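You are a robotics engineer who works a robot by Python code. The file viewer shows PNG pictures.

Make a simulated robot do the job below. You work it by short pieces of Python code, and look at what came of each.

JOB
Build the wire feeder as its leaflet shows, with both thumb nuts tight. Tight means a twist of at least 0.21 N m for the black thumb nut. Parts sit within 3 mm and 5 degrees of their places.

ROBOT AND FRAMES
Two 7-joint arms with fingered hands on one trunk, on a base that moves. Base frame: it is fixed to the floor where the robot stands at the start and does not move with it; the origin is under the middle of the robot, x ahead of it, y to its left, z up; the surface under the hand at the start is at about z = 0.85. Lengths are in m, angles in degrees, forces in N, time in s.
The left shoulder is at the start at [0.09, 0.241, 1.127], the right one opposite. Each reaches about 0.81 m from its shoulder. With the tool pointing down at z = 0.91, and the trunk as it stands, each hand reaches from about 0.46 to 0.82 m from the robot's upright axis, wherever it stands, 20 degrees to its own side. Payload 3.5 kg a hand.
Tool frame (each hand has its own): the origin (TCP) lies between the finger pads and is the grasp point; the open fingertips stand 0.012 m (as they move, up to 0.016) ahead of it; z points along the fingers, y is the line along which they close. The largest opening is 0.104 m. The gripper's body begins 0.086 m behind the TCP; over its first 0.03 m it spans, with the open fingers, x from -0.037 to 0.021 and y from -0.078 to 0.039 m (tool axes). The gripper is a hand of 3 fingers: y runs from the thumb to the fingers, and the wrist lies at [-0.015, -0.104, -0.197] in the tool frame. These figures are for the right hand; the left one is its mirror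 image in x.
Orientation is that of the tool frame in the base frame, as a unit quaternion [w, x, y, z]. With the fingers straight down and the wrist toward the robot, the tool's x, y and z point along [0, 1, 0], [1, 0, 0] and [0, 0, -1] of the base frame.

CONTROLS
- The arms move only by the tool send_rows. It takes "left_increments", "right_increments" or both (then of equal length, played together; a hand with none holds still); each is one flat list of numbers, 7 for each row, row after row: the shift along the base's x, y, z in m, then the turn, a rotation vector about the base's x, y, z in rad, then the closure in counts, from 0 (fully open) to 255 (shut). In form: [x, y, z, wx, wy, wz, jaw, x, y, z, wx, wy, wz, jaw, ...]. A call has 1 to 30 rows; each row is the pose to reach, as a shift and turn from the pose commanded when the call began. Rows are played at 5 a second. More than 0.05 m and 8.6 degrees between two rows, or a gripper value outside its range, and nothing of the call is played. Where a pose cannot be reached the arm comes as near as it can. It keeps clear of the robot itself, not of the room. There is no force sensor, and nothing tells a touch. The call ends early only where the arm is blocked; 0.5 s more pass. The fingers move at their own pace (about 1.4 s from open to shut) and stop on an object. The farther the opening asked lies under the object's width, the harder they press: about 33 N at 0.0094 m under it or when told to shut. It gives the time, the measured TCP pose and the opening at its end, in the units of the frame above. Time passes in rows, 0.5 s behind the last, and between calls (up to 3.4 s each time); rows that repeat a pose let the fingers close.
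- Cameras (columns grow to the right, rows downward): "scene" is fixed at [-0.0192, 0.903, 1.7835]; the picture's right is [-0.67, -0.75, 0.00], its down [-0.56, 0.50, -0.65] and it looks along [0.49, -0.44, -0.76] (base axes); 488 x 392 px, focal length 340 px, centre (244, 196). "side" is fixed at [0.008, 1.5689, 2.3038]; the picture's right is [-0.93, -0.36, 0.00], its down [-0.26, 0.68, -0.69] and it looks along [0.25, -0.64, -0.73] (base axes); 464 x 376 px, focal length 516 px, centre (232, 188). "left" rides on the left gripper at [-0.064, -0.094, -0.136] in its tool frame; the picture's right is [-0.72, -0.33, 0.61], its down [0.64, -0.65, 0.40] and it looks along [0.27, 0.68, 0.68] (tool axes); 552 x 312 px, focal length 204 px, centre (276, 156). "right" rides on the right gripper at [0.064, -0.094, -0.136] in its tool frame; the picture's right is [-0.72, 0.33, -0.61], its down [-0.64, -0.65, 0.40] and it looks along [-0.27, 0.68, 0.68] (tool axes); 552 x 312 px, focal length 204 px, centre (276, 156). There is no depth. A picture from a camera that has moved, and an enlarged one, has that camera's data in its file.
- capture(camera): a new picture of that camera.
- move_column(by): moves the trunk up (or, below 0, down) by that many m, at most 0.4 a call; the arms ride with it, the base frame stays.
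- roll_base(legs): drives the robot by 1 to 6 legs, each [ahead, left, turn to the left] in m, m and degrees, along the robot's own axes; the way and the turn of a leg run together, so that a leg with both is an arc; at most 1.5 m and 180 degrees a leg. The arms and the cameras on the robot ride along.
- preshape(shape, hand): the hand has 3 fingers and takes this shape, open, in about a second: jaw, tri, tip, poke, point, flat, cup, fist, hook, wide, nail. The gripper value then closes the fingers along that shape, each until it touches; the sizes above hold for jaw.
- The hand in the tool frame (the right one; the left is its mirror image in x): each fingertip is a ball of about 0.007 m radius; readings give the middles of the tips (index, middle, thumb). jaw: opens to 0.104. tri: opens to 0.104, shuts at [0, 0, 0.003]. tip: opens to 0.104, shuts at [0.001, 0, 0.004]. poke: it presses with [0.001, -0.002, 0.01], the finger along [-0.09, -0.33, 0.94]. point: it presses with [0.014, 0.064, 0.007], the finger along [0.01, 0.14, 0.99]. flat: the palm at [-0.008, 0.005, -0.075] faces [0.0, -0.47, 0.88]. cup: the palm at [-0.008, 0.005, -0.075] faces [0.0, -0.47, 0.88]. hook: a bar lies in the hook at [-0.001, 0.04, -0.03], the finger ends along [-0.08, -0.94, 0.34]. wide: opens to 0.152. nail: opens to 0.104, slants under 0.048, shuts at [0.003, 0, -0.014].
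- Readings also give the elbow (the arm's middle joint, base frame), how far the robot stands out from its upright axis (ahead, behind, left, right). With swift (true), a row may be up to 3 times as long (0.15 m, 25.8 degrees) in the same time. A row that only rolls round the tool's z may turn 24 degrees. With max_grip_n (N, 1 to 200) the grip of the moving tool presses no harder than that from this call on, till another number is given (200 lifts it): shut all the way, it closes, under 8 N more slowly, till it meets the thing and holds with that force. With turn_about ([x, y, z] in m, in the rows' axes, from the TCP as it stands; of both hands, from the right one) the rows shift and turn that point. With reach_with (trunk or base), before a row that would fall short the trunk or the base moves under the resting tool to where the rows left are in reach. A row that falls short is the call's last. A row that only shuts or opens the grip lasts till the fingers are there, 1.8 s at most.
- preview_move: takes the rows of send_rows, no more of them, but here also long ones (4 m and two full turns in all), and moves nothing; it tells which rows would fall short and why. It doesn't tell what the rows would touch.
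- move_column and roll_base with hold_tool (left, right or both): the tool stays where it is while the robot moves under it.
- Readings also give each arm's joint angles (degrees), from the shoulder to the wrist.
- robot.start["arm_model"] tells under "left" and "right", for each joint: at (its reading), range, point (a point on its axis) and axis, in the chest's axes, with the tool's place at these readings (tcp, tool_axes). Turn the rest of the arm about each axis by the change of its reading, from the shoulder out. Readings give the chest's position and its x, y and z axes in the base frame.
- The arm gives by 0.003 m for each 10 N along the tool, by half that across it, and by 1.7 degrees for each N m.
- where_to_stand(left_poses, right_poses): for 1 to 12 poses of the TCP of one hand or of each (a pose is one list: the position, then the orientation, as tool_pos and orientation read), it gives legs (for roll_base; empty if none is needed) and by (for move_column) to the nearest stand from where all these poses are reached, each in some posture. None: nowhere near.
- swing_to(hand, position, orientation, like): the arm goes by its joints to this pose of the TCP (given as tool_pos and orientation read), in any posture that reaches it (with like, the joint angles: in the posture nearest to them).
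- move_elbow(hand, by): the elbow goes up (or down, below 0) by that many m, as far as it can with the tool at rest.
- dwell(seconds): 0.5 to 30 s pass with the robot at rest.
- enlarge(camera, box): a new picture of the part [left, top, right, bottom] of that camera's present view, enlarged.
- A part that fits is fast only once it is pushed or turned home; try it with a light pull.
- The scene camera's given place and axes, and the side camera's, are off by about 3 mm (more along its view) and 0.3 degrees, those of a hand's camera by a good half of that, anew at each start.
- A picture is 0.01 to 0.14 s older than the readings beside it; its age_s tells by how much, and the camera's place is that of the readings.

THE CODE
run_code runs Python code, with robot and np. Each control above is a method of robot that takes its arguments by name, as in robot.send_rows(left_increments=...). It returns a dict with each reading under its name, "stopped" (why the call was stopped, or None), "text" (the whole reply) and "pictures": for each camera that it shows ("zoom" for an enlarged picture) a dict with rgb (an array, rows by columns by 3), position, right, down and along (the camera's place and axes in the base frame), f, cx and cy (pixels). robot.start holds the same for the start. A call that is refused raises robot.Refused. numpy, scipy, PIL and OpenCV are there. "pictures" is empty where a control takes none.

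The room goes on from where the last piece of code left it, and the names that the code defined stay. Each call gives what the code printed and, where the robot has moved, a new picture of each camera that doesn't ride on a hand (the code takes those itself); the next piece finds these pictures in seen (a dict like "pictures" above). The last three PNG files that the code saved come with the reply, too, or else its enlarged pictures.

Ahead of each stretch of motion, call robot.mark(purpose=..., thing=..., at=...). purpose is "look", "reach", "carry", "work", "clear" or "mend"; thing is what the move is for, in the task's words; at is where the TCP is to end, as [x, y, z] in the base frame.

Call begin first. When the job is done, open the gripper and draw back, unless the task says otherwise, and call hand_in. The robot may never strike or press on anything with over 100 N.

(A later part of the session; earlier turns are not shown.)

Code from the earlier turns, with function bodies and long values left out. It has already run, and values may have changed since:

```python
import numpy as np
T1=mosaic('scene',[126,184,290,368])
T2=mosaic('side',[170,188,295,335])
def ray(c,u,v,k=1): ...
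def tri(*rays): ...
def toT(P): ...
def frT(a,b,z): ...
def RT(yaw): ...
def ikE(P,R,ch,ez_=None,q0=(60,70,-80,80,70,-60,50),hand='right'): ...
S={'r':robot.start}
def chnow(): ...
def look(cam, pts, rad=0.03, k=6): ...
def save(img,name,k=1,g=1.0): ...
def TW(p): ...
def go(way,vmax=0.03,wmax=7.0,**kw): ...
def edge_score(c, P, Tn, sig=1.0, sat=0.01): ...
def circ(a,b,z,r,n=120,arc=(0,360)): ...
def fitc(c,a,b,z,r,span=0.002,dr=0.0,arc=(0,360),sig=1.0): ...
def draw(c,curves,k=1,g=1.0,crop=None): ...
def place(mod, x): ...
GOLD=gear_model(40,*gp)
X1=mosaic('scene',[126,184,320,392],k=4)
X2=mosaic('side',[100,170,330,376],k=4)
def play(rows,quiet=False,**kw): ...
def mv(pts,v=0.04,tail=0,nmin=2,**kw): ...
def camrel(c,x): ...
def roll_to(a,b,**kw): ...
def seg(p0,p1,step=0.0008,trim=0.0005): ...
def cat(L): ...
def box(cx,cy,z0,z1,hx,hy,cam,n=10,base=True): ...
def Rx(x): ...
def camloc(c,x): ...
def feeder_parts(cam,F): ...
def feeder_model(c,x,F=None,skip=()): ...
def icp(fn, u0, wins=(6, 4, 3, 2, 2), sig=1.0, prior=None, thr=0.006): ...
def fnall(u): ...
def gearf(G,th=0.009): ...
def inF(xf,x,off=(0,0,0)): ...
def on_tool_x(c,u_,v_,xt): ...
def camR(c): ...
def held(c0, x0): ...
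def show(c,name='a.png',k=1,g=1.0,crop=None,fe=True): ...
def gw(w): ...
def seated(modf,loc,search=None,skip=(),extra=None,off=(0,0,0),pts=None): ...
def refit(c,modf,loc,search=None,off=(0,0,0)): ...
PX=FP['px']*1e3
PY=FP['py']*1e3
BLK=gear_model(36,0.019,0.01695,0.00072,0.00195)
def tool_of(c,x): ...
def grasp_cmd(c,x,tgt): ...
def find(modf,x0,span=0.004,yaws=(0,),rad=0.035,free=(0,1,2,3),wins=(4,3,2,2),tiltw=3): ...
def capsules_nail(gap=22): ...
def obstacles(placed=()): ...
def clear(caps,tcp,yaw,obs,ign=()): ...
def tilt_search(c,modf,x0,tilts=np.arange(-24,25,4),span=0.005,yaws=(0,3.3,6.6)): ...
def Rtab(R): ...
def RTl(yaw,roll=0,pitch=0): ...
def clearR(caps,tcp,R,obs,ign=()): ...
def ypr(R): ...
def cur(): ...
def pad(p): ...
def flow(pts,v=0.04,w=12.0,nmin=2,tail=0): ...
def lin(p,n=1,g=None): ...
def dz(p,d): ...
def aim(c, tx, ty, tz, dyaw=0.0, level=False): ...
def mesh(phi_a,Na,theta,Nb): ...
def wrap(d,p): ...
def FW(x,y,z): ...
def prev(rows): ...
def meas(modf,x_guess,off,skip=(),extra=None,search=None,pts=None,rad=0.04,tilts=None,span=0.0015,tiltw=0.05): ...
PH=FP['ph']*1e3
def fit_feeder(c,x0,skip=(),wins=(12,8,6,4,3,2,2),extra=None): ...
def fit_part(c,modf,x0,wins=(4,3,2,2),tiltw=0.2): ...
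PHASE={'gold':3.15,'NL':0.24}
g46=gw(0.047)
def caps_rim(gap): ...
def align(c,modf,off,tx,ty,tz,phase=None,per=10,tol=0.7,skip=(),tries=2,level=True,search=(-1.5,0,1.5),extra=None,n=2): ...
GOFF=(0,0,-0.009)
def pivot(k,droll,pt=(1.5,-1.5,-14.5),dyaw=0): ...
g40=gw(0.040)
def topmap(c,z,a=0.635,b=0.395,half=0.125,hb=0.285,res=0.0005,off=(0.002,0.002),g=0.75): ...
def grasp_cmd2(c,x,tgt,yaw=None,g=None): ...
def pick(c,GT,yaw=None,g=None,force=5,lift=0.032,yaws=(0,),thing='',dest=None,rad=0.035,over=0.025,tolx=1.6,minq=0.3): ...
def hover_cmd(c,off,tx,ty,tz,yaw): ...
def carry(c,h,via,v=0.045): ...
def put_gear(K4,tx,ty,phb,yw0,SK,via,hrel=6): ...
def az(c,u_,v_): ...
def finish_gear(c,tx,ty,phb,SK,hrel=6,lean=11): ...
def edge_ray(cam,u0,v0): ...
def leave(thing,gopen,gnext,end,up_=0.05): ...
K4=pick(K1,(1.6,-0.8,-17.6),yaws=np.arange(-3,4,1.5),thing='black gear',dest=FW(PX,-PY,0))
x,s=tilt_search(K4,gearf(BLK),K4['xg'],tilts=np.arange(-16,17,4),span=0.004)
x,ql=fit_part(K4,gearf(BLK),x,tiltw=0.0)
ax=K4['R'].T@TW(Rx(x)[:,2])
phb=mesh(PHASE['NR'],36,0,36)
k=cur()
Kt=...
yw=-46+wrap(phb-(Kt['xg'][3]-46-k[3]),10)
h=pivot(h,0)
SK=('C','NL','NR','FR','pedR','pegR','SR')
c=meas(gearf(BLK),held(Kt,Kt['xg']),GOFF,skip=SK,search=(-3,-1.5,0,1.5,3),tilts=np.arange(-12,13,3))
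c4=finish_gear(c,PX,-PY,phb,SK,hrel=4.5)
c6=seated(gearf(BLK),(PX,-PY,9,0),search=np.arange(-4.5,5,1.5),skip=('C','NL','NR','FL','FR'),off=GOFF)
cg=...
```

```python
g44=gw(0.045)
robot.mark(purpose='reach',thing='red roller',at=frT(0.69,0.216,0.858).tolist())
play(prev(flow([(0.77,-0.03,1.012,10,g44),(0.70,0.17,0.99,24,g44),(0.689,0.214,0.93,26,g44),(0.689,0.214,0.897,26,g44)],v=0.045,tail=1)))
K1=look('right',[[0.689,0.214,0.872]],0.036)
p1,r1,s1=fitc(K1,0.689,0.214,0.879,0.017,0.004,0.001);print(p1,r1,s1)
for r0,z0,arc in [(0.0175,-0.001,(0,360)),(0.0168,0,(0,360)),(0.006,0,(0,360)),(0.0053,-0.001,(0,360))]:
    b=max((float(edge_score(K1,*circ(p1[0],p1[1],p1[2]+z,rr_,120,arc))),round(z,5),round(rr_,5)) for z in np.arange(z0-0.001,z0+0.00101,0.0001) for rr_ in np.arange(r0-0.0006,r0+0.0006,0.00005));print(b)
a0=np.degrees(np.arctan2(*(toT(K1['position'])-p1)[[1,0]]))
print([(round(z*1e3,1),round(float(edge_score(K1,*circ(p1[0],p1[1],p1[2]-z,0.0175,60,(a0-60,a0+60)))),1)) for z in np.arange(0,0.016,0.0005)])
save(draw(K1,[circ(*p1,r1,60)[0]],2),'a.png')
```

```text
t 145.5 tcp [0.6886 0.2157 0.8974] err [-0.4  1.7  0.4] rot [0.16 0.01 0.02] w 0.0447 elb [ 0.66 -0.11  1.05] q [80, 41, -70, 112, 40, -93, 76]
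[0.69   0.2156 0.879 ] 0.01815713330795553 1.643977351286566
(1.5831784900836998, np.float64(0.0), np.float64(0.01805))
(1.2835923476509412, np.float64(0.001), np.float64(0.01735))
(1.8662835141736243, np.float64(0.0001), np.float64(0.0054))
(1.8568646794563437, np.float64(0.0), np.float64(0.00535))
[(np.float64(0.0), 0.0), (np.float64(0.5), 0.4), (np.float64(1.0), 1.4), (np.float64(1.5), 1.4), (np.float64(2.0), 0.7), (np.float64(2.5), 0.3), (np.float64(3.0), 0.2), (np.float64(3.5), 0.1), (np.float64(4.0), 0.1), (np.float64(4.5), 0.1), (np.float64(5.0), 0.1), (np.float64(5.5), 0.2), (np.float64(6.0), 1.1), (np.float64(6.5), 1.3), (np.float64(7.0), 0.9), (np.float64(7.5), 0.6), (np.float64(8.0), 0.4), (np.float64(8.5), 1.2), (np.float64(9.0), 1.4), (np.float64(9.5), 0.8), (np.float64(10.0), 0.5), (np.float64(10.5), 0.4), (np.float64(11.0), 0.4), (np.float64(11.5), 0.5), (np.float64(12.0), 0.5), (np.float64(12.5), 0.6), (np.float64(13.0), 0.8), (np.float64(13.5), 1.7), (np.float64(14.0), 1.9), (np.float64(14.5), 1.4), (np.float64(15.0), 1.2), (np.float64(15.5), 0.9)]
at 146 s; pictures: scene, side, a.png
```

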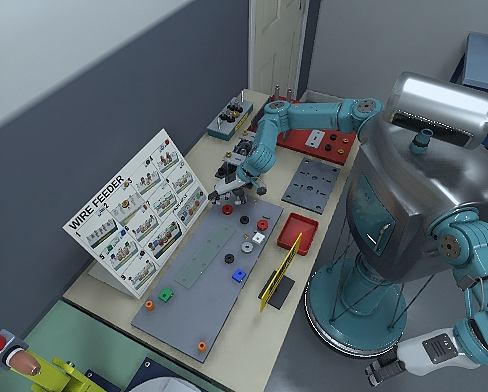

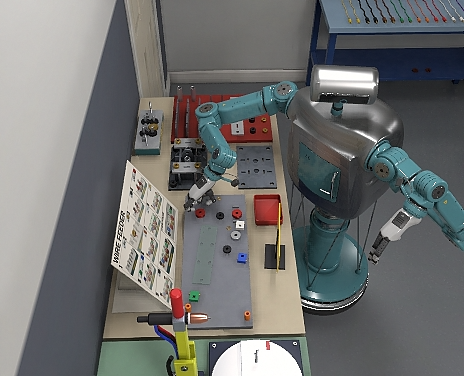

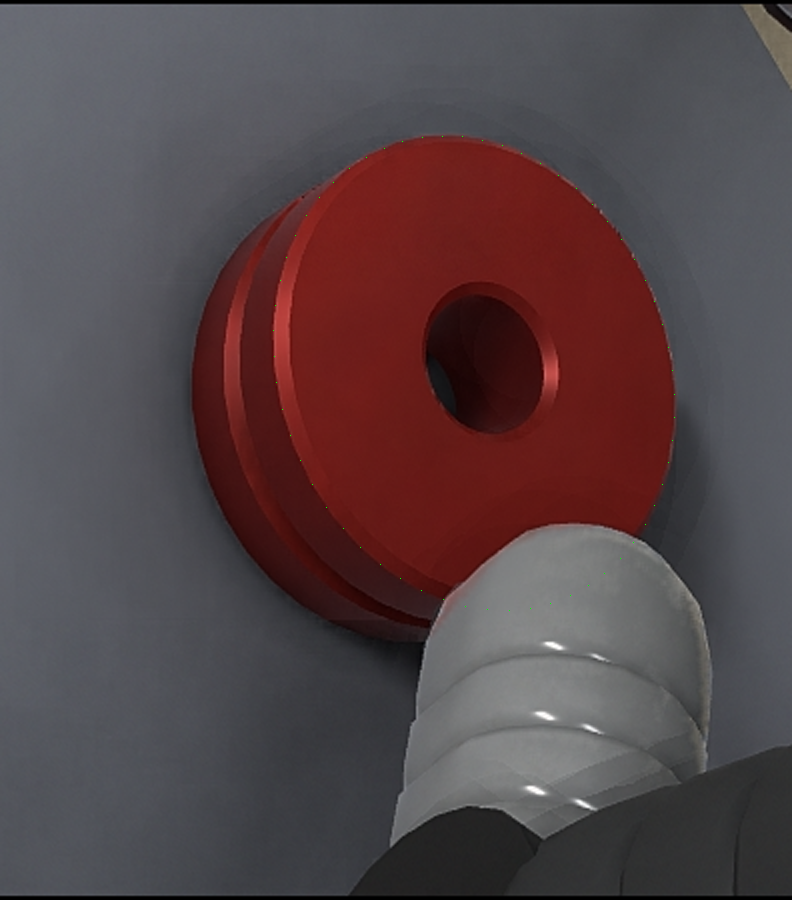

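```python
def ringf(R,H,rb,cf=0.0008,cb=0.0008,inner=True):
    def f(cam):
        a0=np.degrees(np.arctan2(cam[1],cam[0]));h=np.degrees(np.arccos(min(1,R/np.hypot(cam[0],cam[1]))))
        L=[circ(0,0,-cf,R,140),circ(0,0,0,R-cf,50,(a0-70,a0+70)),circ(0,0,0,rb+cb,40,(a0+80,a0+280)),circ(0,0,-cb,rb,40,(a0+60,a0+300)),circ(0,0,-H+cf,R,70,(a0-h,a0+h))]
        if H>0.02:
            for sg in (1,-1):
                t=np.radians(a0+sg*h);L.append(seg([R*np.cos(t),R*np.sin(t),-H+cf],[R*np.cos(t),R*np.sin(t),-cf],50))
        return cat(L)
    return f
ROL=ringf(0.018,0.014,0.0053);ROFF=(0,0,-0.014)
K1=find(ROL,[0.6895,0.2152,0.881],span=0.003,free=(0,1,2))
K4=pick(K1,(1.6,-1.0,-20.8),thing='red roller',dest=FW(-PX,PY,14),force=6);print(K4['xg'])
```

```text
part [ 0.6888  0.2158  0.8814 -1.3595 -0.1834  0.0688] 1.59 (0.84, 0.23) in tool [-0.1  0.8 15.1] cit [  64.3  -93.6 -134.8]
t 146.8 tcp [0.6909 0.2143 0.8624] err [-0.5  1.1  1.3] rot [0.16 0.01 0.02] w 0.0447 elb [ 0.65 -0.12  1.03] q [76, 41, -72, 110, 36, -89, 77]
part [ 0.6886  0.2143  0.8818  0.8654 -0.1458 -0.0747] 1.65 (0.85, 0.2) in tool [  2.   -1.1 -21.1] cit [  63.1  -94.2 -133.8]
t 148.2 tcp [0.6906 0.2143 0.8625] err [-0.8  1.1  1.4] rot [0.24 0.09 0.02] w 0.0301 elb [ 0.65 -0.12  1.03] q [76, 41, -72, 110, 36, -89, 77]
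[[0.0018, 0.0206, -0.0141], [-0.0088, -0.0029, -0.052], [0.0017, -0.0242, -0.0147]]
t 150.1 tcp [0.69   0.2145 0.8935] err [-1.4  1.3  0.4] rot [0.16 0.01 0.02] w 0.029 elb [ 0.65 -0.12  1.05] q [80, 41, -71, 112, 40, -92, 76]
part [ 0.6864  0.2166  0.9124 -1.358  -0.5919  0.9826] 1.67 (0.8, 0.19) in tool [  1.9  -1.9 -20.2] cit [  65.7  -93.4 -134.4]
[ 0.6864  0.2166  0.9124 -1.358  -0.5919  0.9826]
at 150 s; pictures: scene, side, a.png
```

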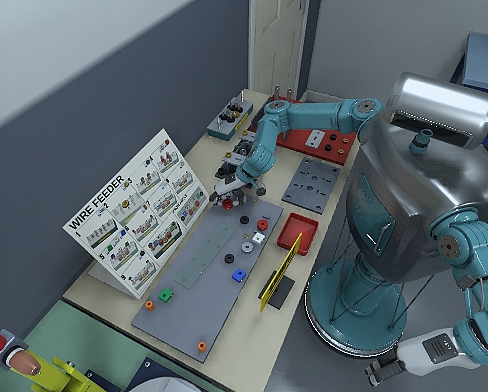

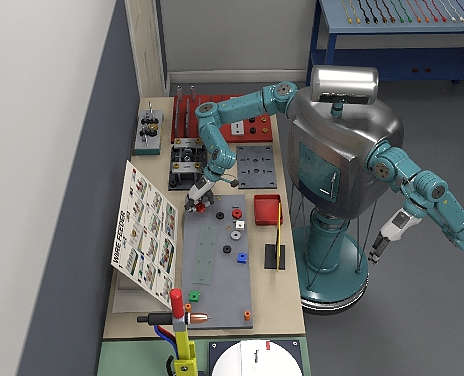

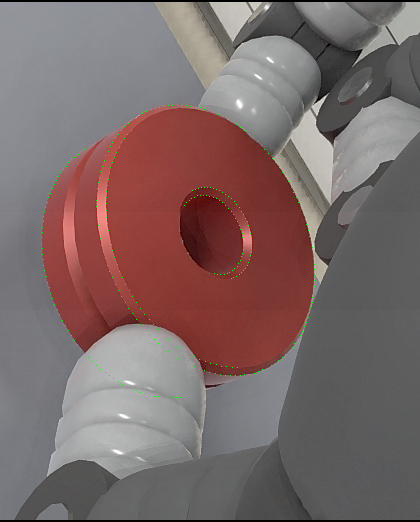

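```python
def gear_extra(nm):
    lx,ly={'gold':(-PX,0),'NL':(-PX,PY),'NR':(-PX,-PY),'FL':(PX,PY),'FR':(PX,-PY)}[nm]
    return lambda cam: place(GOLD if nm=='gold' else BLK,[lx/1e3,ly/1e3,0.009,PHASE[nm],0,0])
def put_ring(K4,modf,off,tx,ty,ztip,zrel,yaw,SK,via,extra=None,tol=1.1,zmid=None,v=0.045):
    carry(K4,hover_cmd(K4,off,tx,ty,ztip+9,yaw),via,v=v)
    c=meas(modf,held(K4,K4['xg']),off,skip=SK,search=(0,),tilts=np.arange(-12,13,3),extra=extra);show(c,g=0.7,crop=300)
    assert c['qg'][0]>0.4 and c['qf'][0]>0.2
    return ring_down(c,modf,off,tx,ty,ztip,zrel,SK,extra,tol,zmid)
def ring_down(c,modf,off,tx,ty,ztip,zrel,SK,extra=None,tol=1.1,zmid=None):
    c2=align(c,modf,off,tx,ty,ztip+2.5,skip=SK,search=(0,),extra=extra);show(c2,g=0.7,crop=300)
    assert np.hypot(c2['rel'][0]-tx,c2['rel'][1]-ty)<tol+0.1 and c2['qg'][0]>0.4
    zmid=zmid or zrel
    go([lin(aim(c2,tx,ty,ztip+0.5,0,level=True),1),lin(aim(c2,tx,ty,zmid,0,level=True),max(2,int((ztip-zmid)/4.5)))])
    c3=meas(modf,held(c2,c2['xg']),off,skip=SK,search=(0,),extra=extra);show(c3,g=0.7,crop=300)
    assert abs(c3['rel'][2]-zmid)<2.5 and np.hypot(c3['rel'][0]-tx,c3['rel'][1]-ty)<1.5 and c3['qg'][0]>0.35
    return c3
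for nm,px_,py_,pl in [('NL',-PX,PY,('gNL','gNR','gFL','gFR')),('NR',-PX,-PY,('gNL','gNR','gFL','gFR','rNL')),('FL',PX,PY,('gNL','gNR','gFL','gFR','rNL','rNR')),('FR',PX,-PY,('gNL','gNR','gFL','gFR','rNL','rNR','rFL'))]:
    print(nm,[(yaw,)+min(clearR(caps_rim(g_)[:5],np.array([px_,py_,14+4+14])-Rtab(RT(yaw))@np.array([1.9,-1.9,-20.2]),RT(yaw),obstacles(pl),(nm,)) for g_ in (31,41)) for yaw in (-60,-54,-48,-36,-30,-27)])
SK=('C','NL','NR','FR','pedR','pegR','SR','pedM','pegM')
c3=put_ring(K4,ROL,ROFF,-PX,PY,PH,18,-31,SK,[(0.695,0.19,0.95,24,255),(0.75,0.02,1.0,5,255),(0.86,-0.15,0.995,-22,255)])
```

```text
NL [(-60, 3.4, 'pegM'), (-54, 1.3, 'pegM'), (-48, 0.9, 'pegM'), (-36, 4.5, 'pegM'), (-30, 5.5, 'FL'), (-27, 3.7, 'FL')]
NR [(-60, 3.4, 'pegR'), (-54, 1.5, 'pegR'), (-48, 1.3, 'pegR'), (-36, 5.3, 'pegR'), (-30, 5.5, 'FR'), (-27, 3.7, 'FR')]
FL [(-60, 3.1, 'pegL'), (-54, 2.7, 'rNL'), (-48, 0.4, 'rNL'), (-36, -5.1, 'rNL'), (-30, -7.6, 'rNL'), (-27, -8.2, 'rNL')]
FR [(-60, 2.5, 'pegM'), (-54, 2.7, 'rNR'), (-48, 0.4, 'rNR'), (-36, -5.1, 'rNR'), (-30, -7.6, 'rNR'), (-27, -8.2, 'rNR')]
t 153.8 tcp [ 0.8955 -0.2104  0.9369] err [ 0.5 -1.   1.7] rot [-0.04 -0.25  0.09] w 0.0289 elb [ 0.58 -0.34  1.13] q [69, 90, -57, 94, 54, -82, 78]
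feeder [ 0.9109 -0.2422  0.8961  0.358   0.1222 -0.0302] (0.36, 0.63) cit [  65.   -95.3 -134.5]
part in feeder [-18.04  37.21  46.5  -63.47   0.15   1.2 ] (0.79, 0.23) in tool [  2.52  -2.48 -20.95]
t 154.6 tcp [ 0.8951 -0.2079  0.9297] err [0.3 0.5 0.2] rot [0.03 0.08 0.  ] w 0.0291 elb [ 0.58 -0.34  1.13] q [68, 90, -58, 95, 53, -80, 80]
feeder [ 0.9102 -0.2415  0.8968  0.2549  0.1912 -0.1978] (0.38, 0.58) cit [  64.2  -95.  -135.6]
part in feeder [-17.3   38.41  39.66 -69.06  -0.03   0.26] (0.79, 0.22) in tool [  2.55  -2.47 -20.89]
t 155.9 tcp [ 0.8937 -0.208   0.9065] err [-0.3  0.4 -1.3] rot [ 0.25 -0.06 -0.15] w 0.0292 elb [ 0.58 -0.34  1.13] q [66, 90, -60, 96, 52, -76, 83]
feeder [ 0.9109 -0.2411  0.8973  0.1934  0.049  -0.1628] (0.36, 0.55) cit [  64.8  -94.3 -135.7]
part in feeder [-18.06  38.08  16.21 -67.03  -0.77  -0.26] (0.65, 0.23) in tool [  3.28  -2.4  -20.74]
at 156 s; pictures: scene, side, a.png
```

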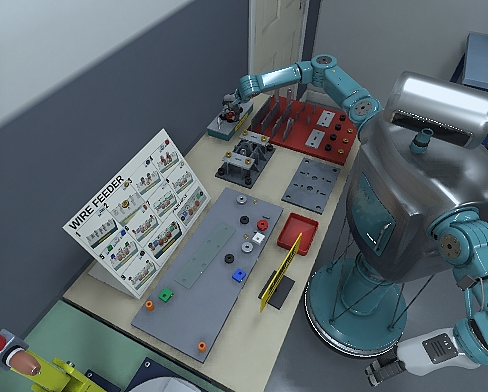

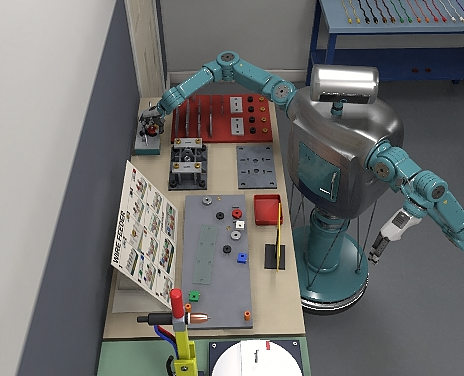

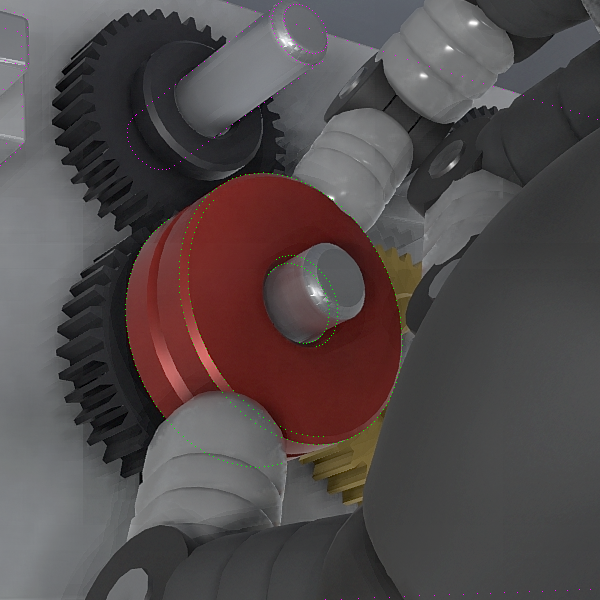

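```python
print('box corners',toT(tri(ray(X1,612,222),ray(X2,624,200))[0]),toT(tri(ray(X1,667,117),ray(X2,619,102))[0]))
print('bars',toT(tri(ray(T1,862,199),ray(T2,412,105))[0]),toT(tri(ray(T1,825,184),ray(T2,375,105))[0]),toT(tri(ray(T1,772,276),ray(T2,377,192))[0]))
g41=gw(0.041)
leave('red roller',g41,g44,(0.865,-0.19,1.0,-10),up_=0.035)
c6=seated(ROL,(-PX,PY,28,0),skip=('C','NL','NR','FL','FR'),off=ROFF);show(c6,'b.png',g=0.7,crop=200)
robot.mark(purpose='reach',thing='red roller',at=frT(0.556,0.222,0.861).tolist())
play(prev(flow([(0.72,0.0,1.012,15,g44),(0.58,0.18,0.99,37,g44),(0.556,0.221,0.94,39,g44),(0.556,0.221,0.90,39,g44)],v=0.045,tail=1)))
K1=find(ROL,[0.556,0.222,0.881],span=0.005,free=(0,1,2),rad=0.06);show(K1,g=0.7,fe=False);
```

```text
box corners [0.4891 0.2435 0.8589] [0.4868 0.1239 0.8602]
bars [0.5499 0.1793 0.8677] [0.5728 0.179  0.8682] [0.5734 0.2495 0.8685]
t 159.3 tcp [ 0.8652 -0.1876  1.0009] err [0.2 2.4 0.9] rot [ 0.21 -0.15  0.26] w 0.045 elb [ 0.55 -0.36  1.15] q [74, 98, -53, 103, 65, -78, 57]
feeder [ 0.9122 -0.2425  0.895   0.3623 -0.0052 -0.1503] (0.35, 0.49)
part in feeder [-19.32  38.62  15.56  -0.54   0.18   0.34] (0.81, 0.25)
t 162.7 tcp [0.5574 0.2213 0.9009] err [1.4 0.3 0.9] rot [ 0.3   0.21 -0.25] w 0.0453 elb [ 0.66 -0.08  1.08] q [90, 35, -85, 130, 44, -96, 91]
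part [ 0.5551  0.2214  0.8807  0.4336 -0.1737  0.1297] 1.64 (0.89, 0.25) in tool [ 1.5 -0.3 17.8] cit [  64.3  -94.6 -133. ]
at 163 s; pictures: scene, side, b.png, a.png
```

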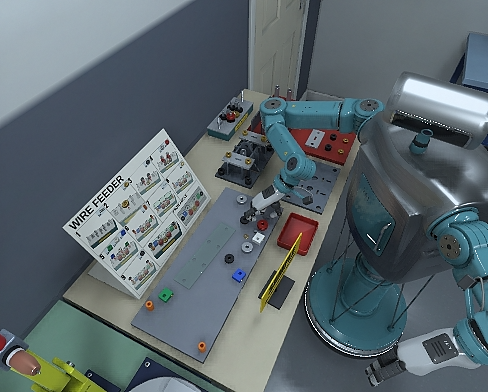

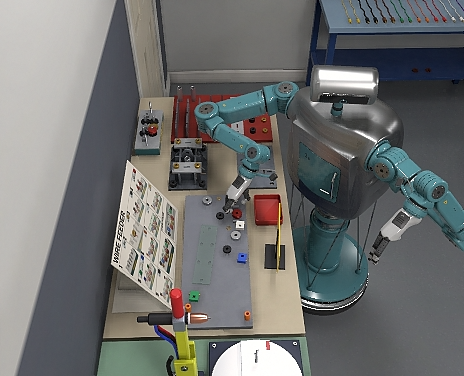

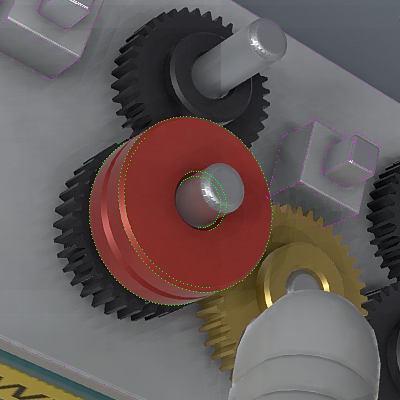

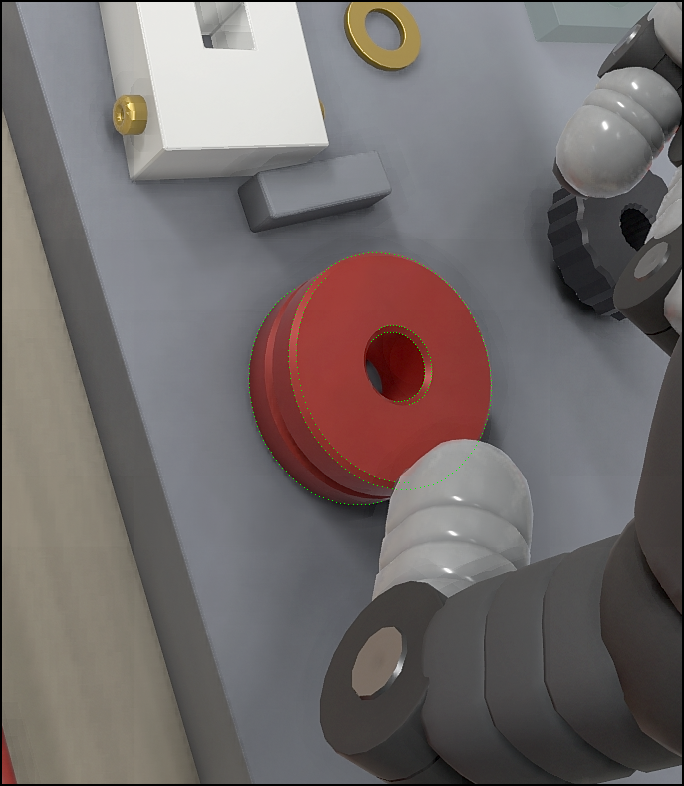

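```python
K4=pick(K1,(1.6,-1.0,-20.8),yaw=36,thing='red roller',dest=FW(-PX,-PY,14),force=6);print(K4['xg'])
assert K4['ql'][0]>0.5 and np.hypot(*K4['xg'][4:6])<8
SK=('C','NL','NR','pedR','pegR','SR')
c3=put_ring(K4,ROL,ROFF,-PX,-PY,PH,17,-31,SK,[(0.565,0.20,0.95,33,255),(0.68,0.02,1.002,10,255),(0.85,-0.22,0.995,-22,255)])
```

```text
t 164.0 tcp [0.5563 0.2233 0.8608] err [-0.3  2.  -0.6] rot [0.14 0.18 0.17] w 0.0453 elb [ 0.65 -0.08  1.06] q [85, 34, -89, 128, 38, -95, 94]
part [ 0.5543  0.2222  0.8812 -1.5855  0.0005 -0.2291] 1.61 (0.84, 0.23) in tool [  0.2  -1.  -22. ] cit [  64.2  -95.  -133.7]
t 165.7 tcp [0.5576 0.2213 0.8611] err [ 0.2  1.2 -1.4] rot [0.14 0.18 0.17] w 0.0321 elb [ 0.65 -0.07  1.06] q [85, 34, -89, 128, 38, -96, 94]
[[0.0025, 0.022, -0.0132], [-0.0093, -0.0033, -0.0494], [0.0012, -0.0254, -0.0147]]
t 167.0 tcp [0.5564 0.2223 0.8943] err [-1.   2.2 -0.2] rot [0.14 0.18 0.17] w 0.0294 elb [ 0.66 -0.07  1.08] q [89, 34, -86, 129, 43, -98, 94]
part [ 0.5551  0.2227  0.9143 -2.9396 -0.4233  0.8923] 1.5 (0.77, 0.2) in tool [  1.6  -1.9 -20.1] cit [  63.6  -92.4 -135.5]
[ 0.5551  0.2227  0.9143 -2.9396 -0.4233  0.8923]
t 171.2 tcp [ 0.8936 -0.2831  0.934 ] err [-1.5  2.6 -1.7] rot [ 0.    0.   -0.07] w 0.0294 elb [ 0.55 -0.37  1.13] q [93, 98, -82, 91, 57, -74, 68]
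feeder [ 0.9104 -0.2417  0.8964  0.1164 -0.0979 -0.1575] (0.35, 0.56) cit [  62.8  -94.1 -136.6]
part in feeder [-19.23 -38.92  44.8  -68.8    1.22   0.78] (0.79, 0.24) in tool [  2.05  -2.03 -20.49]
t 171.9 tcp [ 0.8952 -0.2832  0.93  ] err [-1.   2.  -1.7] rot [ 0.06  0.28 -0.16] w 0.0293 elb [ 0.55 -0.37  1.13] q [93, 98, -83, 91, 56, -74, 70]
feeder [ 0.9118 -0.2414  0.8972  0.1149 -0.0176 -0.1615] (0.34, 0.66) cit [  63.9  -94.7 -138.1]
part in feeder [-18.6  -37.72  41.7  -67.25  -0.65  -0.41] (0.78, 0.24) in tool [  2.05  -2.34 -20.59]
t 173.2 tcp [ 0.8959 -0.2841  0.9082] err [-0.6  1.6  1.2] rot [-0.15  0.01 -0.16] w 0.0297 elb [ 0.55 -0.37  1.13] q [90, 97, -85, 90, 55, -70, 72]
feeder [ 0.9106 -0.2412  0.8965  0.0693 -0.0134 -0.049 ] (0.3, 0.72) cit [  64.3  -95.4 -134.7]
part in feeder [-18.5  -37.16  19.6  -72.77   1.62   0.43] (0.64, 0.23) in tool [  2.41  -3.46 -22.88]
Traceback (most recent call last):
  File "code78", line 5, in <module>
    c3=put_ring(K4,ROL,ROFF,-PX,-PY,PH,17,-31,SK,[(0.565,0.20,0.95,33,255),(0.68,0.02,1.002,10,255),(0.85,-0.22,0.995,-22,255)])
  File "code76", line 9, in put_ring
    return ring_down(c,modf,off,tx,ty,ztip,zrel,SK,extra,tol,zmid)
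  File "code76", line 16, in ring_down
    assert abs(c3['rel'][2]-zmid)<2.5 and np.hypot(c3['rel'][0]-tx,c3['rel'][1]-ty)<1.5 and c3['qg'][0]>0.35
           ^^^^^^^^^^^^^^^^^^^^^^^^^^^^^^^^^^^^^^^^^^^^^^^^^^^^^^^^^^^^^^^^^^^^^^^^^^^^^^^^^^^^^^^^^^^^^^^^^
AssertionError
at 173 s; pictures: scene, side, a.png
```

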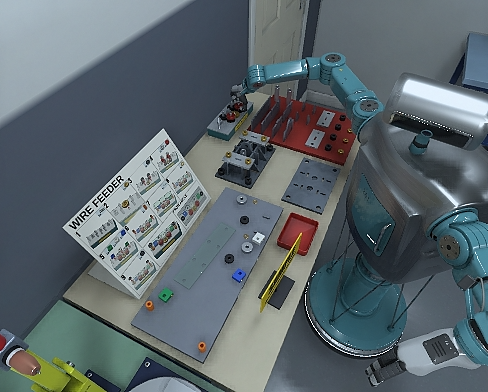

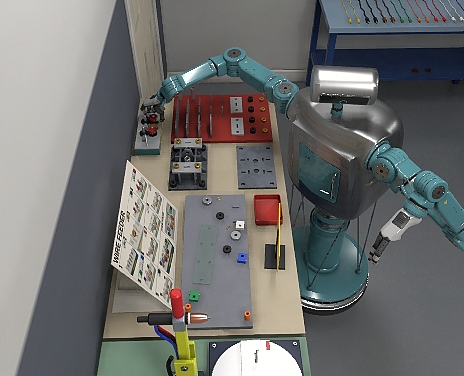

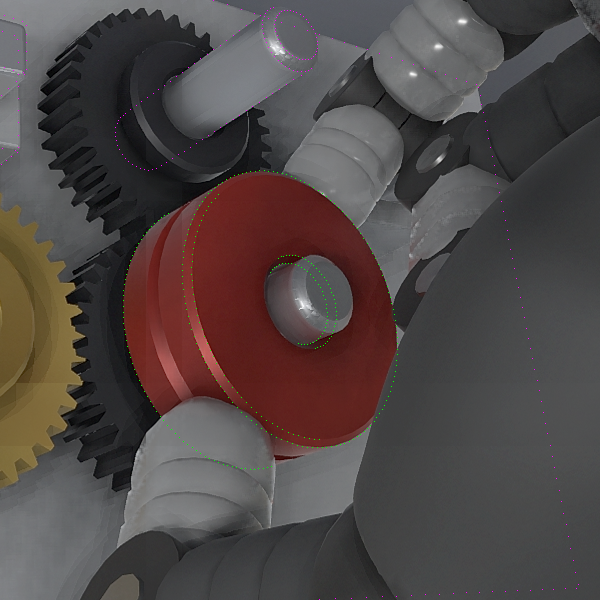

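```python
go([lin(dz(cur(),-0.002),1)],quiet=True)
leave('red roller',g41,g44,(0.865,-0.25,1.0,-10),up_=0.035)
c6=seated(ROL,(-PX,-PY,28,0),skip=('C','NL','NR','FL','FR'),off=ROFF);show(c6,'b.png',g=0.7,crop=200)
assert c6['rel'][2]<17.5
robot.mark(purpose='reach',thing='grey roller',at=frT(0.665,0.157,0.861).tolist())
play(prev(flow([(0.76,-0.05,1.012,22,g44),(0.675,0.13,1.0,50,g44),(0.665,0.156,0.94,53,g44),(0.665,0.156,0.90,53,g44)],v=0.045,tail=1)))
K1=find(ROL,[0.665,0.157,0.881],span=0.005,free=(0,1,2),rad=0.04);show(K1,g=0.7,fe=False);
```

```text
t 177.1 tcp [ 0.8646 -0.2485  0.9985] err [-0.4  1.5 -1.5] rot [ 0.17 -0.3   0.26] w 0.0436 elb [ 0.52 -0.39  1.14] q [101, 103, -78, 100, 66, -76, 47]
feeder [ 0.9126 -0.2429  0.895   0.2517 -0.1708 -0.2366] (0.42, 0.5)
part in feeder [-18.7  -37.78  15.18   2.41   0.48   0.3 ] (0.71, 0.24)
t 180.6 tcp [0.6647 0.157  0.901 ] err [-0.3  1.   1. ] rot [0.   0.   0.12] w 0.0436 elb [ 0.65 -0.21  1.1 ] q [91, 61, -85, 125, 54, -67, 56]
part [ 0.6663  0.1549  0.8815 -1.8561  0.0164 -0.0559] 1.38 (0.78, 0.24) in tool [-1.3 -1.2 18.5] cit [  63.3  -92.5 -134.5]
at 181 s; pictures: scene, side, b.png, a.png
```

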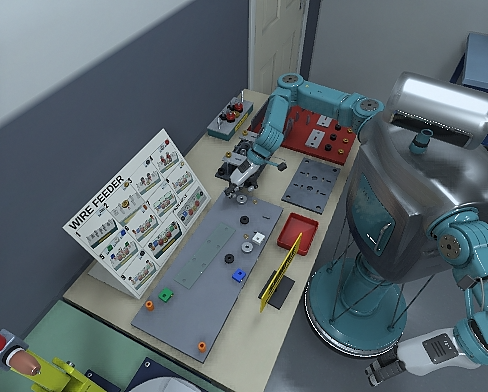

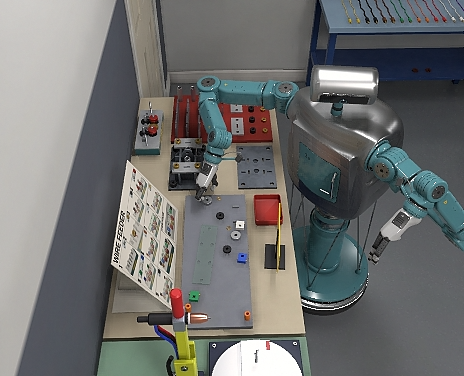

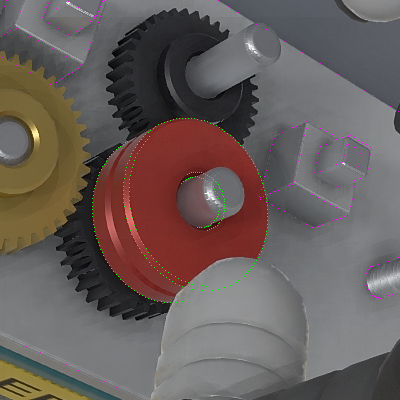

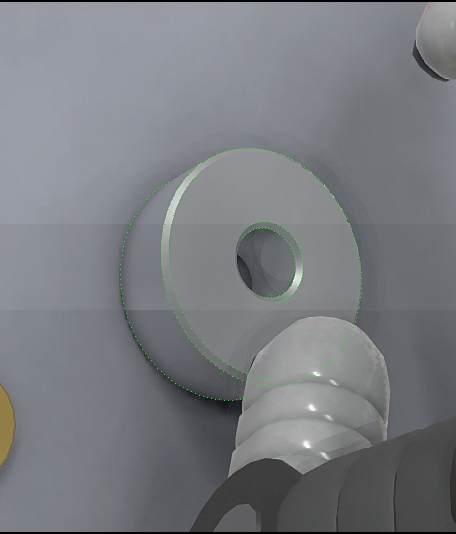

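```python
K4=pick(K1,(1.6,-1.0,-21.0),thing='grey roller',dest=FW(PX,PY,14),force=7.5);print(K4['xg'])
assert K4['ql'][0]>0.5 and np.hypot(*K4['xg'][4:6])<8
SK=('C','NL','NR','FR','FL','pedR','pegR','SR','pedM','pegM')
def roller_extra(lx,ly): return lambda cam: place(ringf(0.0181,0.014,0.0053)(cam-np.array([lx,ly,28])/1e3),[lx/1e3,ly/1e3,0.028,0,0,0])
carry(K4,hover_cmd(K4,ROFF,PX,PY,PH+9,-55),[(0.67,0.145,0.96,45,255),(0.74,0.03,1.005,10,255),(0.88,-0.15,0.995,-42,255)],v=0.04)
c=meas(ROL,held(K4,K4['xg']),ROFF,skip=SK,search=(0,),tilts=np.arange(-12,13,3));show(c,g=0.7,crop=500);
```

```text
t 181.8 tcp [0.668  0.1561 0.8591] err [ 0.8  2.  -1.4] rot [0.   0.   0.12] w 0.0436 elb [ 0.65 -0.21  1.09] q [86, 61, -87, 123, 47, -63, 58]
part [ 0.6649  0.1541  0.8817 -1.7078 -0.179  -0.2097] 1.6 (0.78, 0.24) in tool [  1.   -1.9 -22.4] cit [  64.7  -94.4 -136. ]
t 183.2 tcp [0.6681 0.1561 0.8594] err [ 0.9  2.  -1.1] rot [0.   0.   0.12] w 0.0302 elb [ 0.65 -0.21  1.09] q [86, 61, -87, 123, 47, -63, 58]
[[0.002, 0.0216, -0.0143], [-0.0089, -0.0039, -0.0525], [0.0017, -0.0248, -0.0146]]
t 184.5 tcp [0.6678 0.1545 0.8936] err [0.6 0.4 1.1] rot [0.   0.   0.12] w 0.0302 elb [ 0.65 -0.21  1.1 ] q [89, 61, -84, 125, 53, -67, 56]
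part [ 0.6643  0.1542  0.915  -6.2689  0.4257  0.5323] 1.25 (0.75, 0.15) in tool [  1.7  -2.3 -22.3] cit [  65.2  -93.1 -134.7]
[ 0.6643  0.1542  0.915  -6.2689  0.4257  0.5323]
t 188.5 tcp [ 0.9324 -0.2071  0.931 ] err [ 1.5  2.5 -2.2] rot [ 0.    0.   -0.01] w 0.0301 elb [ 0.63 -0.28  1.12] q [93, 75, -79, 74, 50, -94, 92]
feeder [ 0.9114 -0.2414  0.8952  0.1313 -0.7065 -0.0349] (0.39, 0.52) cit [  64.2  -94.6 -134.1]
part in feeder [  20.66   38.1    43.28 -111.92    1.54   -1.07] (0.76, 0.22) in tool [  1.94  -2.32 -22.51]
at 189 s; pictures: scene, side, a.png
```

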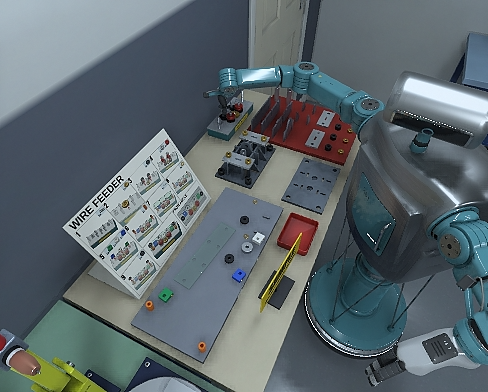

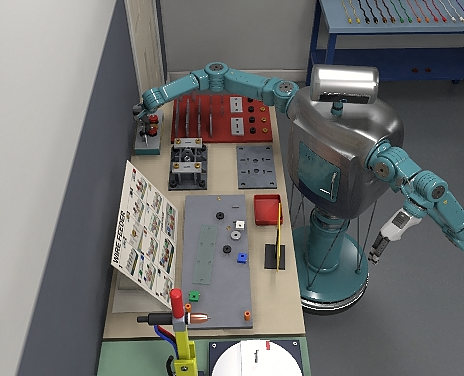

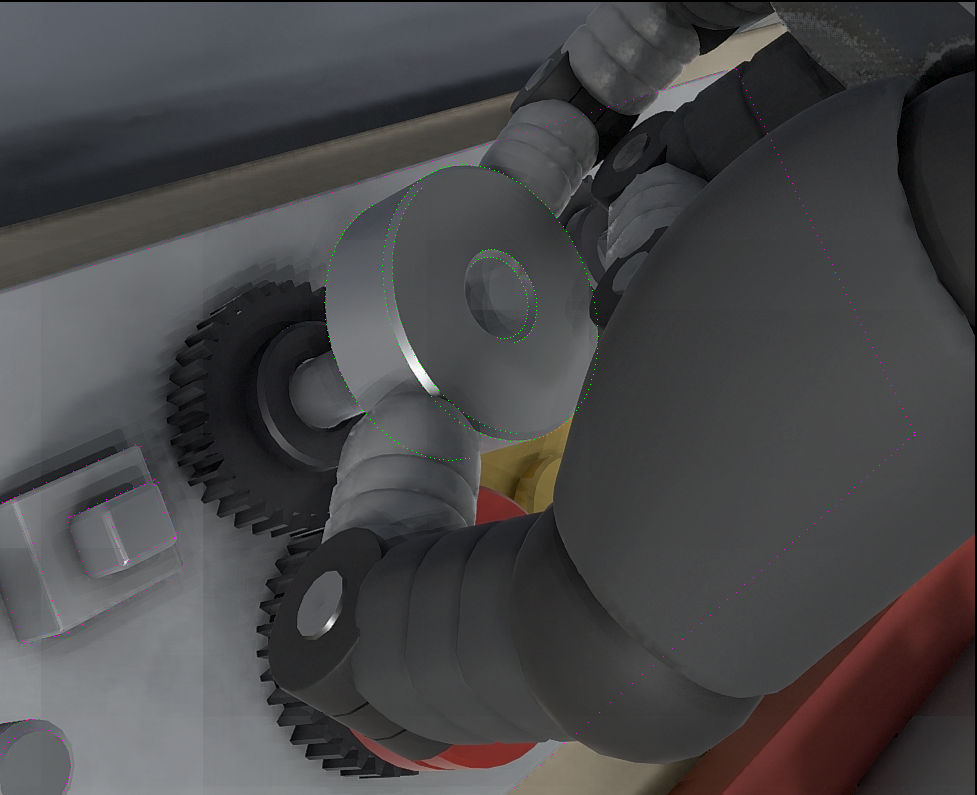

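```python
GPOS={'gold':(-18.44,-0.03,3.13),'NL':(-18.3,38.19,0.18),'NR':(-18.46,-38.41,4.63),'FL':(18.25,38.0,2.9),'FR':(18.55,-38.5,-4.88)}
def gear_extra(nm):
    lx,ly,ph=GPOS[nm];m=place(GOLD if nm=='gold' else BLK,[lx/1e3,ly/1e3,0.009,ph,0,0]);m=(m[0][::2],m[1][::2])
    return lambda cam: m
cg=dict(c);refit(cg,gearf(BLK),(PX,PY,9,2.9),search=(0,),off=GOFF)
EX=[gear_extra('FL'),gear_extra('NL')]
c=meas(ROL,held(K4,K4['xg']),ROFF,skip=SK,search=(0,),extra=EX)
c3=ring_down(c,ROL,ROFF,PX+0.1,PY,PH,18,SK,EX)
```

```text
part in feeder [18.18 38.05 -0.73  2.85  0.6   0.12] (0.39, 0.27)
feeder [ 0.9114 -0.2411  0.895   0.1654 -0.4501  0.0525] (0.32, 0.51) cit [  64.2  -94.6 -134.1]
part in feeder [  20.63   38.11   43.57 -110.27    1.27   -1.2 ] (0.74, 0.21) in tool [  2.03  -2.44 -22.66]
t 189.4 tcp [ 0.9294 -0.2067  0.9285] err [ 0.9  3.  -2. ] rot [ 0.1   0.05 -0.01] w 0.0301 elb [ 0.62 -0.28  1.12] q [92, 74, -80, 74, 50, -95, 91]
feeder [ 0.9106 -0.2417  0.8957  0.1809 -0.5829 -0.1945] (0.28, 0.64) cit [  62.6  -95.4 -135.5]
part in feeder [  17.61   38.15   41.32 -112.46    0.15    0.13] (0.74, 0.24) in tool [  1.7   -1.96 -22.05]
t 190.7 tcp [ 0.9294 -0.2074  0.9063] err [ 0.   2.4 -0.9] rot [0.02 0.16 0.09] w 0.0301 elb [ 0.63 -0.28  1.11] q [90, 74, -80, 73, 50, -92, 93]
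feeder [ 0.9132 -0.2414  0.8966  0.3299 -0.6348  0.0185] (0.25, 0.68) cit [  65.7  -94.1 -135.5]
part in feeder [  18.37   39.73   18.48 -115.09    0.58   -1.14] (0.57, 0.25) in tool [  2.41  -2.83 -22.87]
at 191 s; pictures: scene, side, a.png
```

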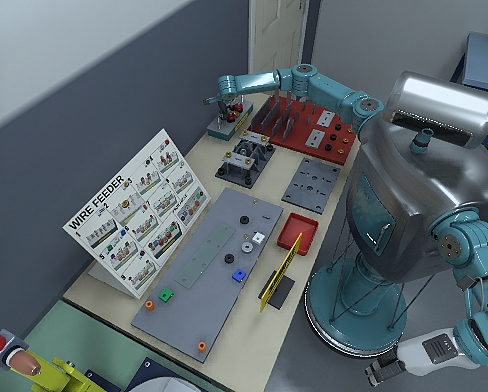

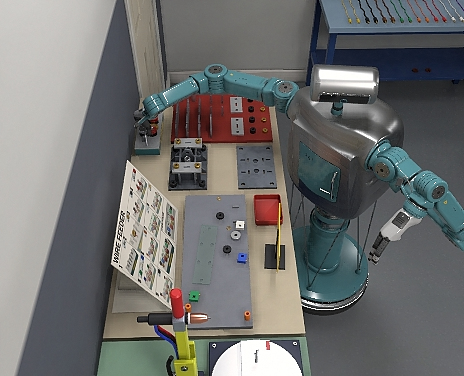

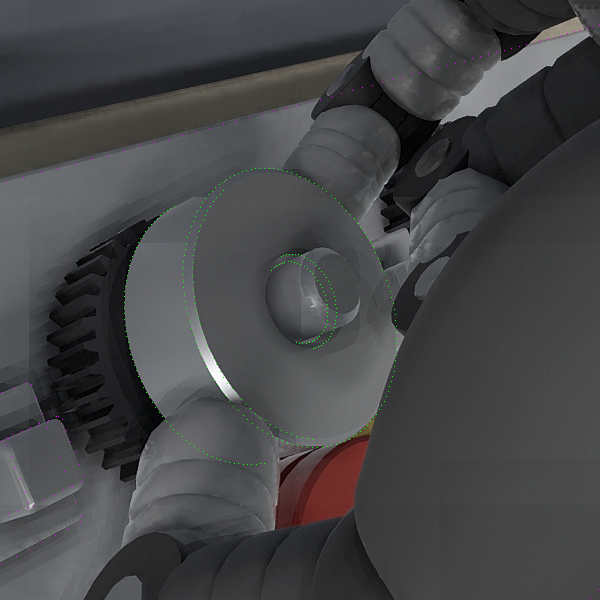

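```python
ROL=ringf(0.0181,0.014,0.0053)
go([lin(dz(cur(),-0.001),1)],quiet=True)
leave('grey roller',g41,g44,(0.885,-0.19,1.0,-25),up_=0.035)
c6=seated(ROL,(PX,PY,28,0),skip=('C','NL','NR','FL','FR'),off=ROFF);show(c6,'b.png',g=0.7,crop=200)
assert c6['rel'][2]<17.5
robot.mark(purpose='reach',thing='grey roller',at=frT(0.565,0.322,0.861).tolist())
print(ikE(frT(0.565,0.322,0.861),RT(145),chnow(),1.08,q0=(90,30,-80,90,100,-60,-50)))
rows=flow([(0.76,-0.02,1.015,35,g44),(0.62,0.22,1.0,105,g44),(0.565,0.321,0.94,143,g44),(0.565,0.321,0.90,145,g44)],v=0.045,tail=1);print(len(rows))
play(prev(rows))
K1=find(ROL,[0.565,0.322,0.881],span=0.005,free=(0,1,2),rad=0.06);show(K1,g=0.7,fe=False);
```

```text
t 194.7 tcp [ 0.8851 -0.1894  0.9999] err [ 0.1  0.6 -0.1] rot [ 0.04 -0.11  0.17] w 0.0445 elb [ 0.58 -0.34  1.13] q [102, 89, -78, 97, 57, -90, 68]
feeder [ 0.9091 -0.2414  0.8976  0.2561  0.2852 -0.162 ] (0.25, 0.74)
part in feeder [18.69 37.85 13.49 -4.09 -0.32  0.57] (0.68, 0.17)
(array([ 91.1598,  20.0475, -86.9325,  71.1114, 113.4105, -66.5588, -62.1258]), np.float64(4.7151261874784077e-07), array([ 0.634 , -0.0035,  1.0792]))
28
t 200.6 tcp [0.5644 0.3222 0.8997] err [-0.6  1.2 -0.3] rot [-0.06  0.22  0.1 ] w 0.0445 elb [ 0.63 -0.    1.08] q [90, 20, -78, 72, 109, -73, -58]
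part [ 0.5675  0.3246  0.8808 -0.0563 -0.0168  0.0005] 1.6 (0.71, 0.24) in tool [-1.9  0.2 18.3] cit [  63.2  -94.5 -134.6]
at 201 s; pictures: scene, side, b.png, a.png
```

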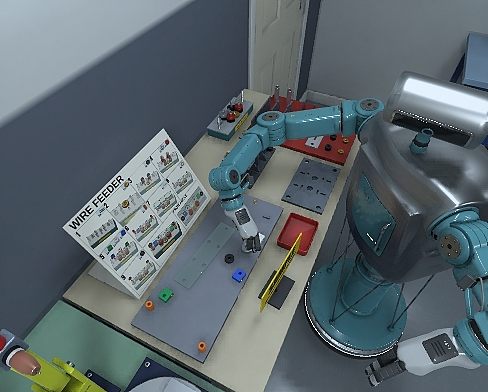

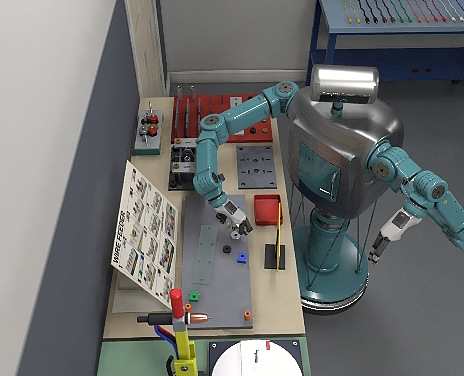

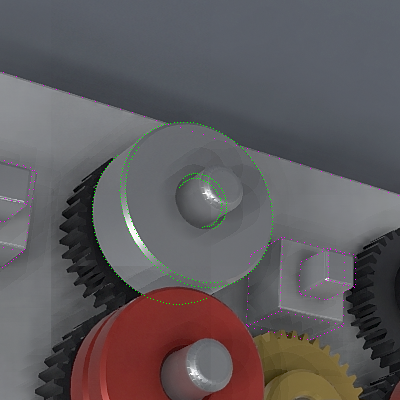

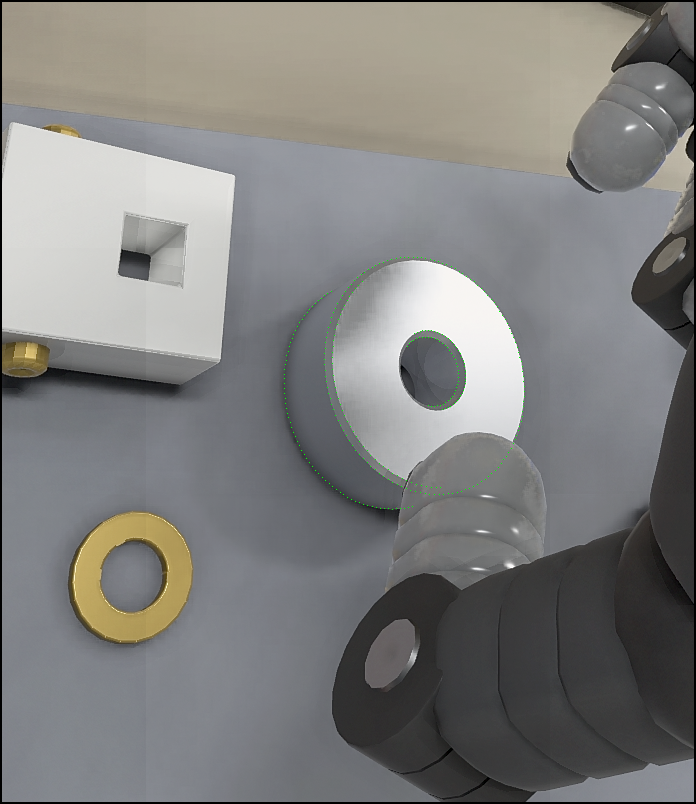

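```python
KW=look('right',[[0.549,0.278,0.875]],0.04)
K4=pick(K1,(1.6,-1.0,-20.6),thing='grey roller',dest=FW(PX,-PY,14),force=7.5);print(K4['xg'])
assert K4['ql'][0]>0.45 and np.hypot(*K4['xg'][4:6])<8
SK=('C','NL','NR','FR','FL','pedR','pegR','SR')
EX=[gear_extra('FR'),gear_extra('gold')]
rows=flow([(0.575,0.30,0.95,130,255),(0.68,0.06,1.005,50,255),(0.88,-0.22,0.995,-35,255),dz(hover_cmd(K4,ROFF,PX,-PY,PH+9,-54),0.015),hover_cmd(K4,ROFF,PX,-PY,PH+9,-54)],v=0.045,tail=1);print(len(rows))
play(prev(rows))
c=meas(ROL,held(K4,K4['xg']),ROFF,skip=SK,search=(0,),tilts=np.arange(-12,13,3),extra=EX);show(c,g=0.7,crop=400)
assert c['qg'][0]>0.4 and c['qf'][0]>0.2
c3=ring_down(c,ROL,ROFF,PX+0.1,-PY,PH,17.5,SK,EX)
```

```text
t 201.9 tcp [0.5662 0.3248 0.8607] err [ 0.1  0.2 -0.4] rot [-0.06  0.22 -0.06] w 0.0445 elb [ 0.63 -0.    1.06] q [86, 19, -79, 70, 107, -71, -61]
part [ 0.5666  0.325   0.8823 -1.5034  0.106  -0.125 ] 1.32 (0.76, 0.25) in tool [  1.5  -0.1 -21.4] cit [  62.5  -93.  -135.7]
t 203.5 tcp [0.5669 0.325  0.8606] err [ 0.9  0.4 -0.5] rot [-0.06  0.22 -0.06] w 0.0294 elb [ 0.63 -0.    1.06] q [86, 19, -79, 70, 107, -71, -61]
[[0.0024, 0.0202, -0.0137], [-0.0089, -0.0042, -0.0525], [0.0018, -0.0242, -0.0148]]
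t 204.7 tcp [0.5667 0.3254 0.8932] err [0.6 0.9 0.1] rot [-0.14  0.08 -0.06] w 0.0288 elb [0.63 0.   1.08] q [90, 19, -79, 71, 109, -73, -59]
part [ 0.567   0.3231  0.9126 -1.9336 -0.1974 -0.7485] 1.29 (0.74, 0.26) in tool [  2.2  -1.8 -20.3] cit [  63.8  -93.2 -134.5]
[ 0.567   0.3231  0.9126 -1.9336 -0.1974 -0.7485]
35
right hand would fall short: row 16 (row 16: the arm is stretched; short by 0.043 m and 220.0 degrees; another posture of the arm reaches the last pose; with reach_with the robot looks for a place from which the rows are in reach)
right fingertips at the last pose, as now bent (base frame): [[0.987, 0.082, 0.948], [0.961, 0.085, 0.993], [0.949, 0.105, 0.95]]
Traceback (most recent call last):
  File "code83", line 8, in <module>
    play(prev(rows))
         ~~~~^^^^^^
  File "code48", line 42, in prev
    if 'every row is in reach' not in t: print(t);raise RuntimeError('reach')
                                                  ^^^^^^^^^^^^^^^^^^^^^^^^^^^
RuntimeError: reach
at 205 s; pictures: scene, side, a.png
```

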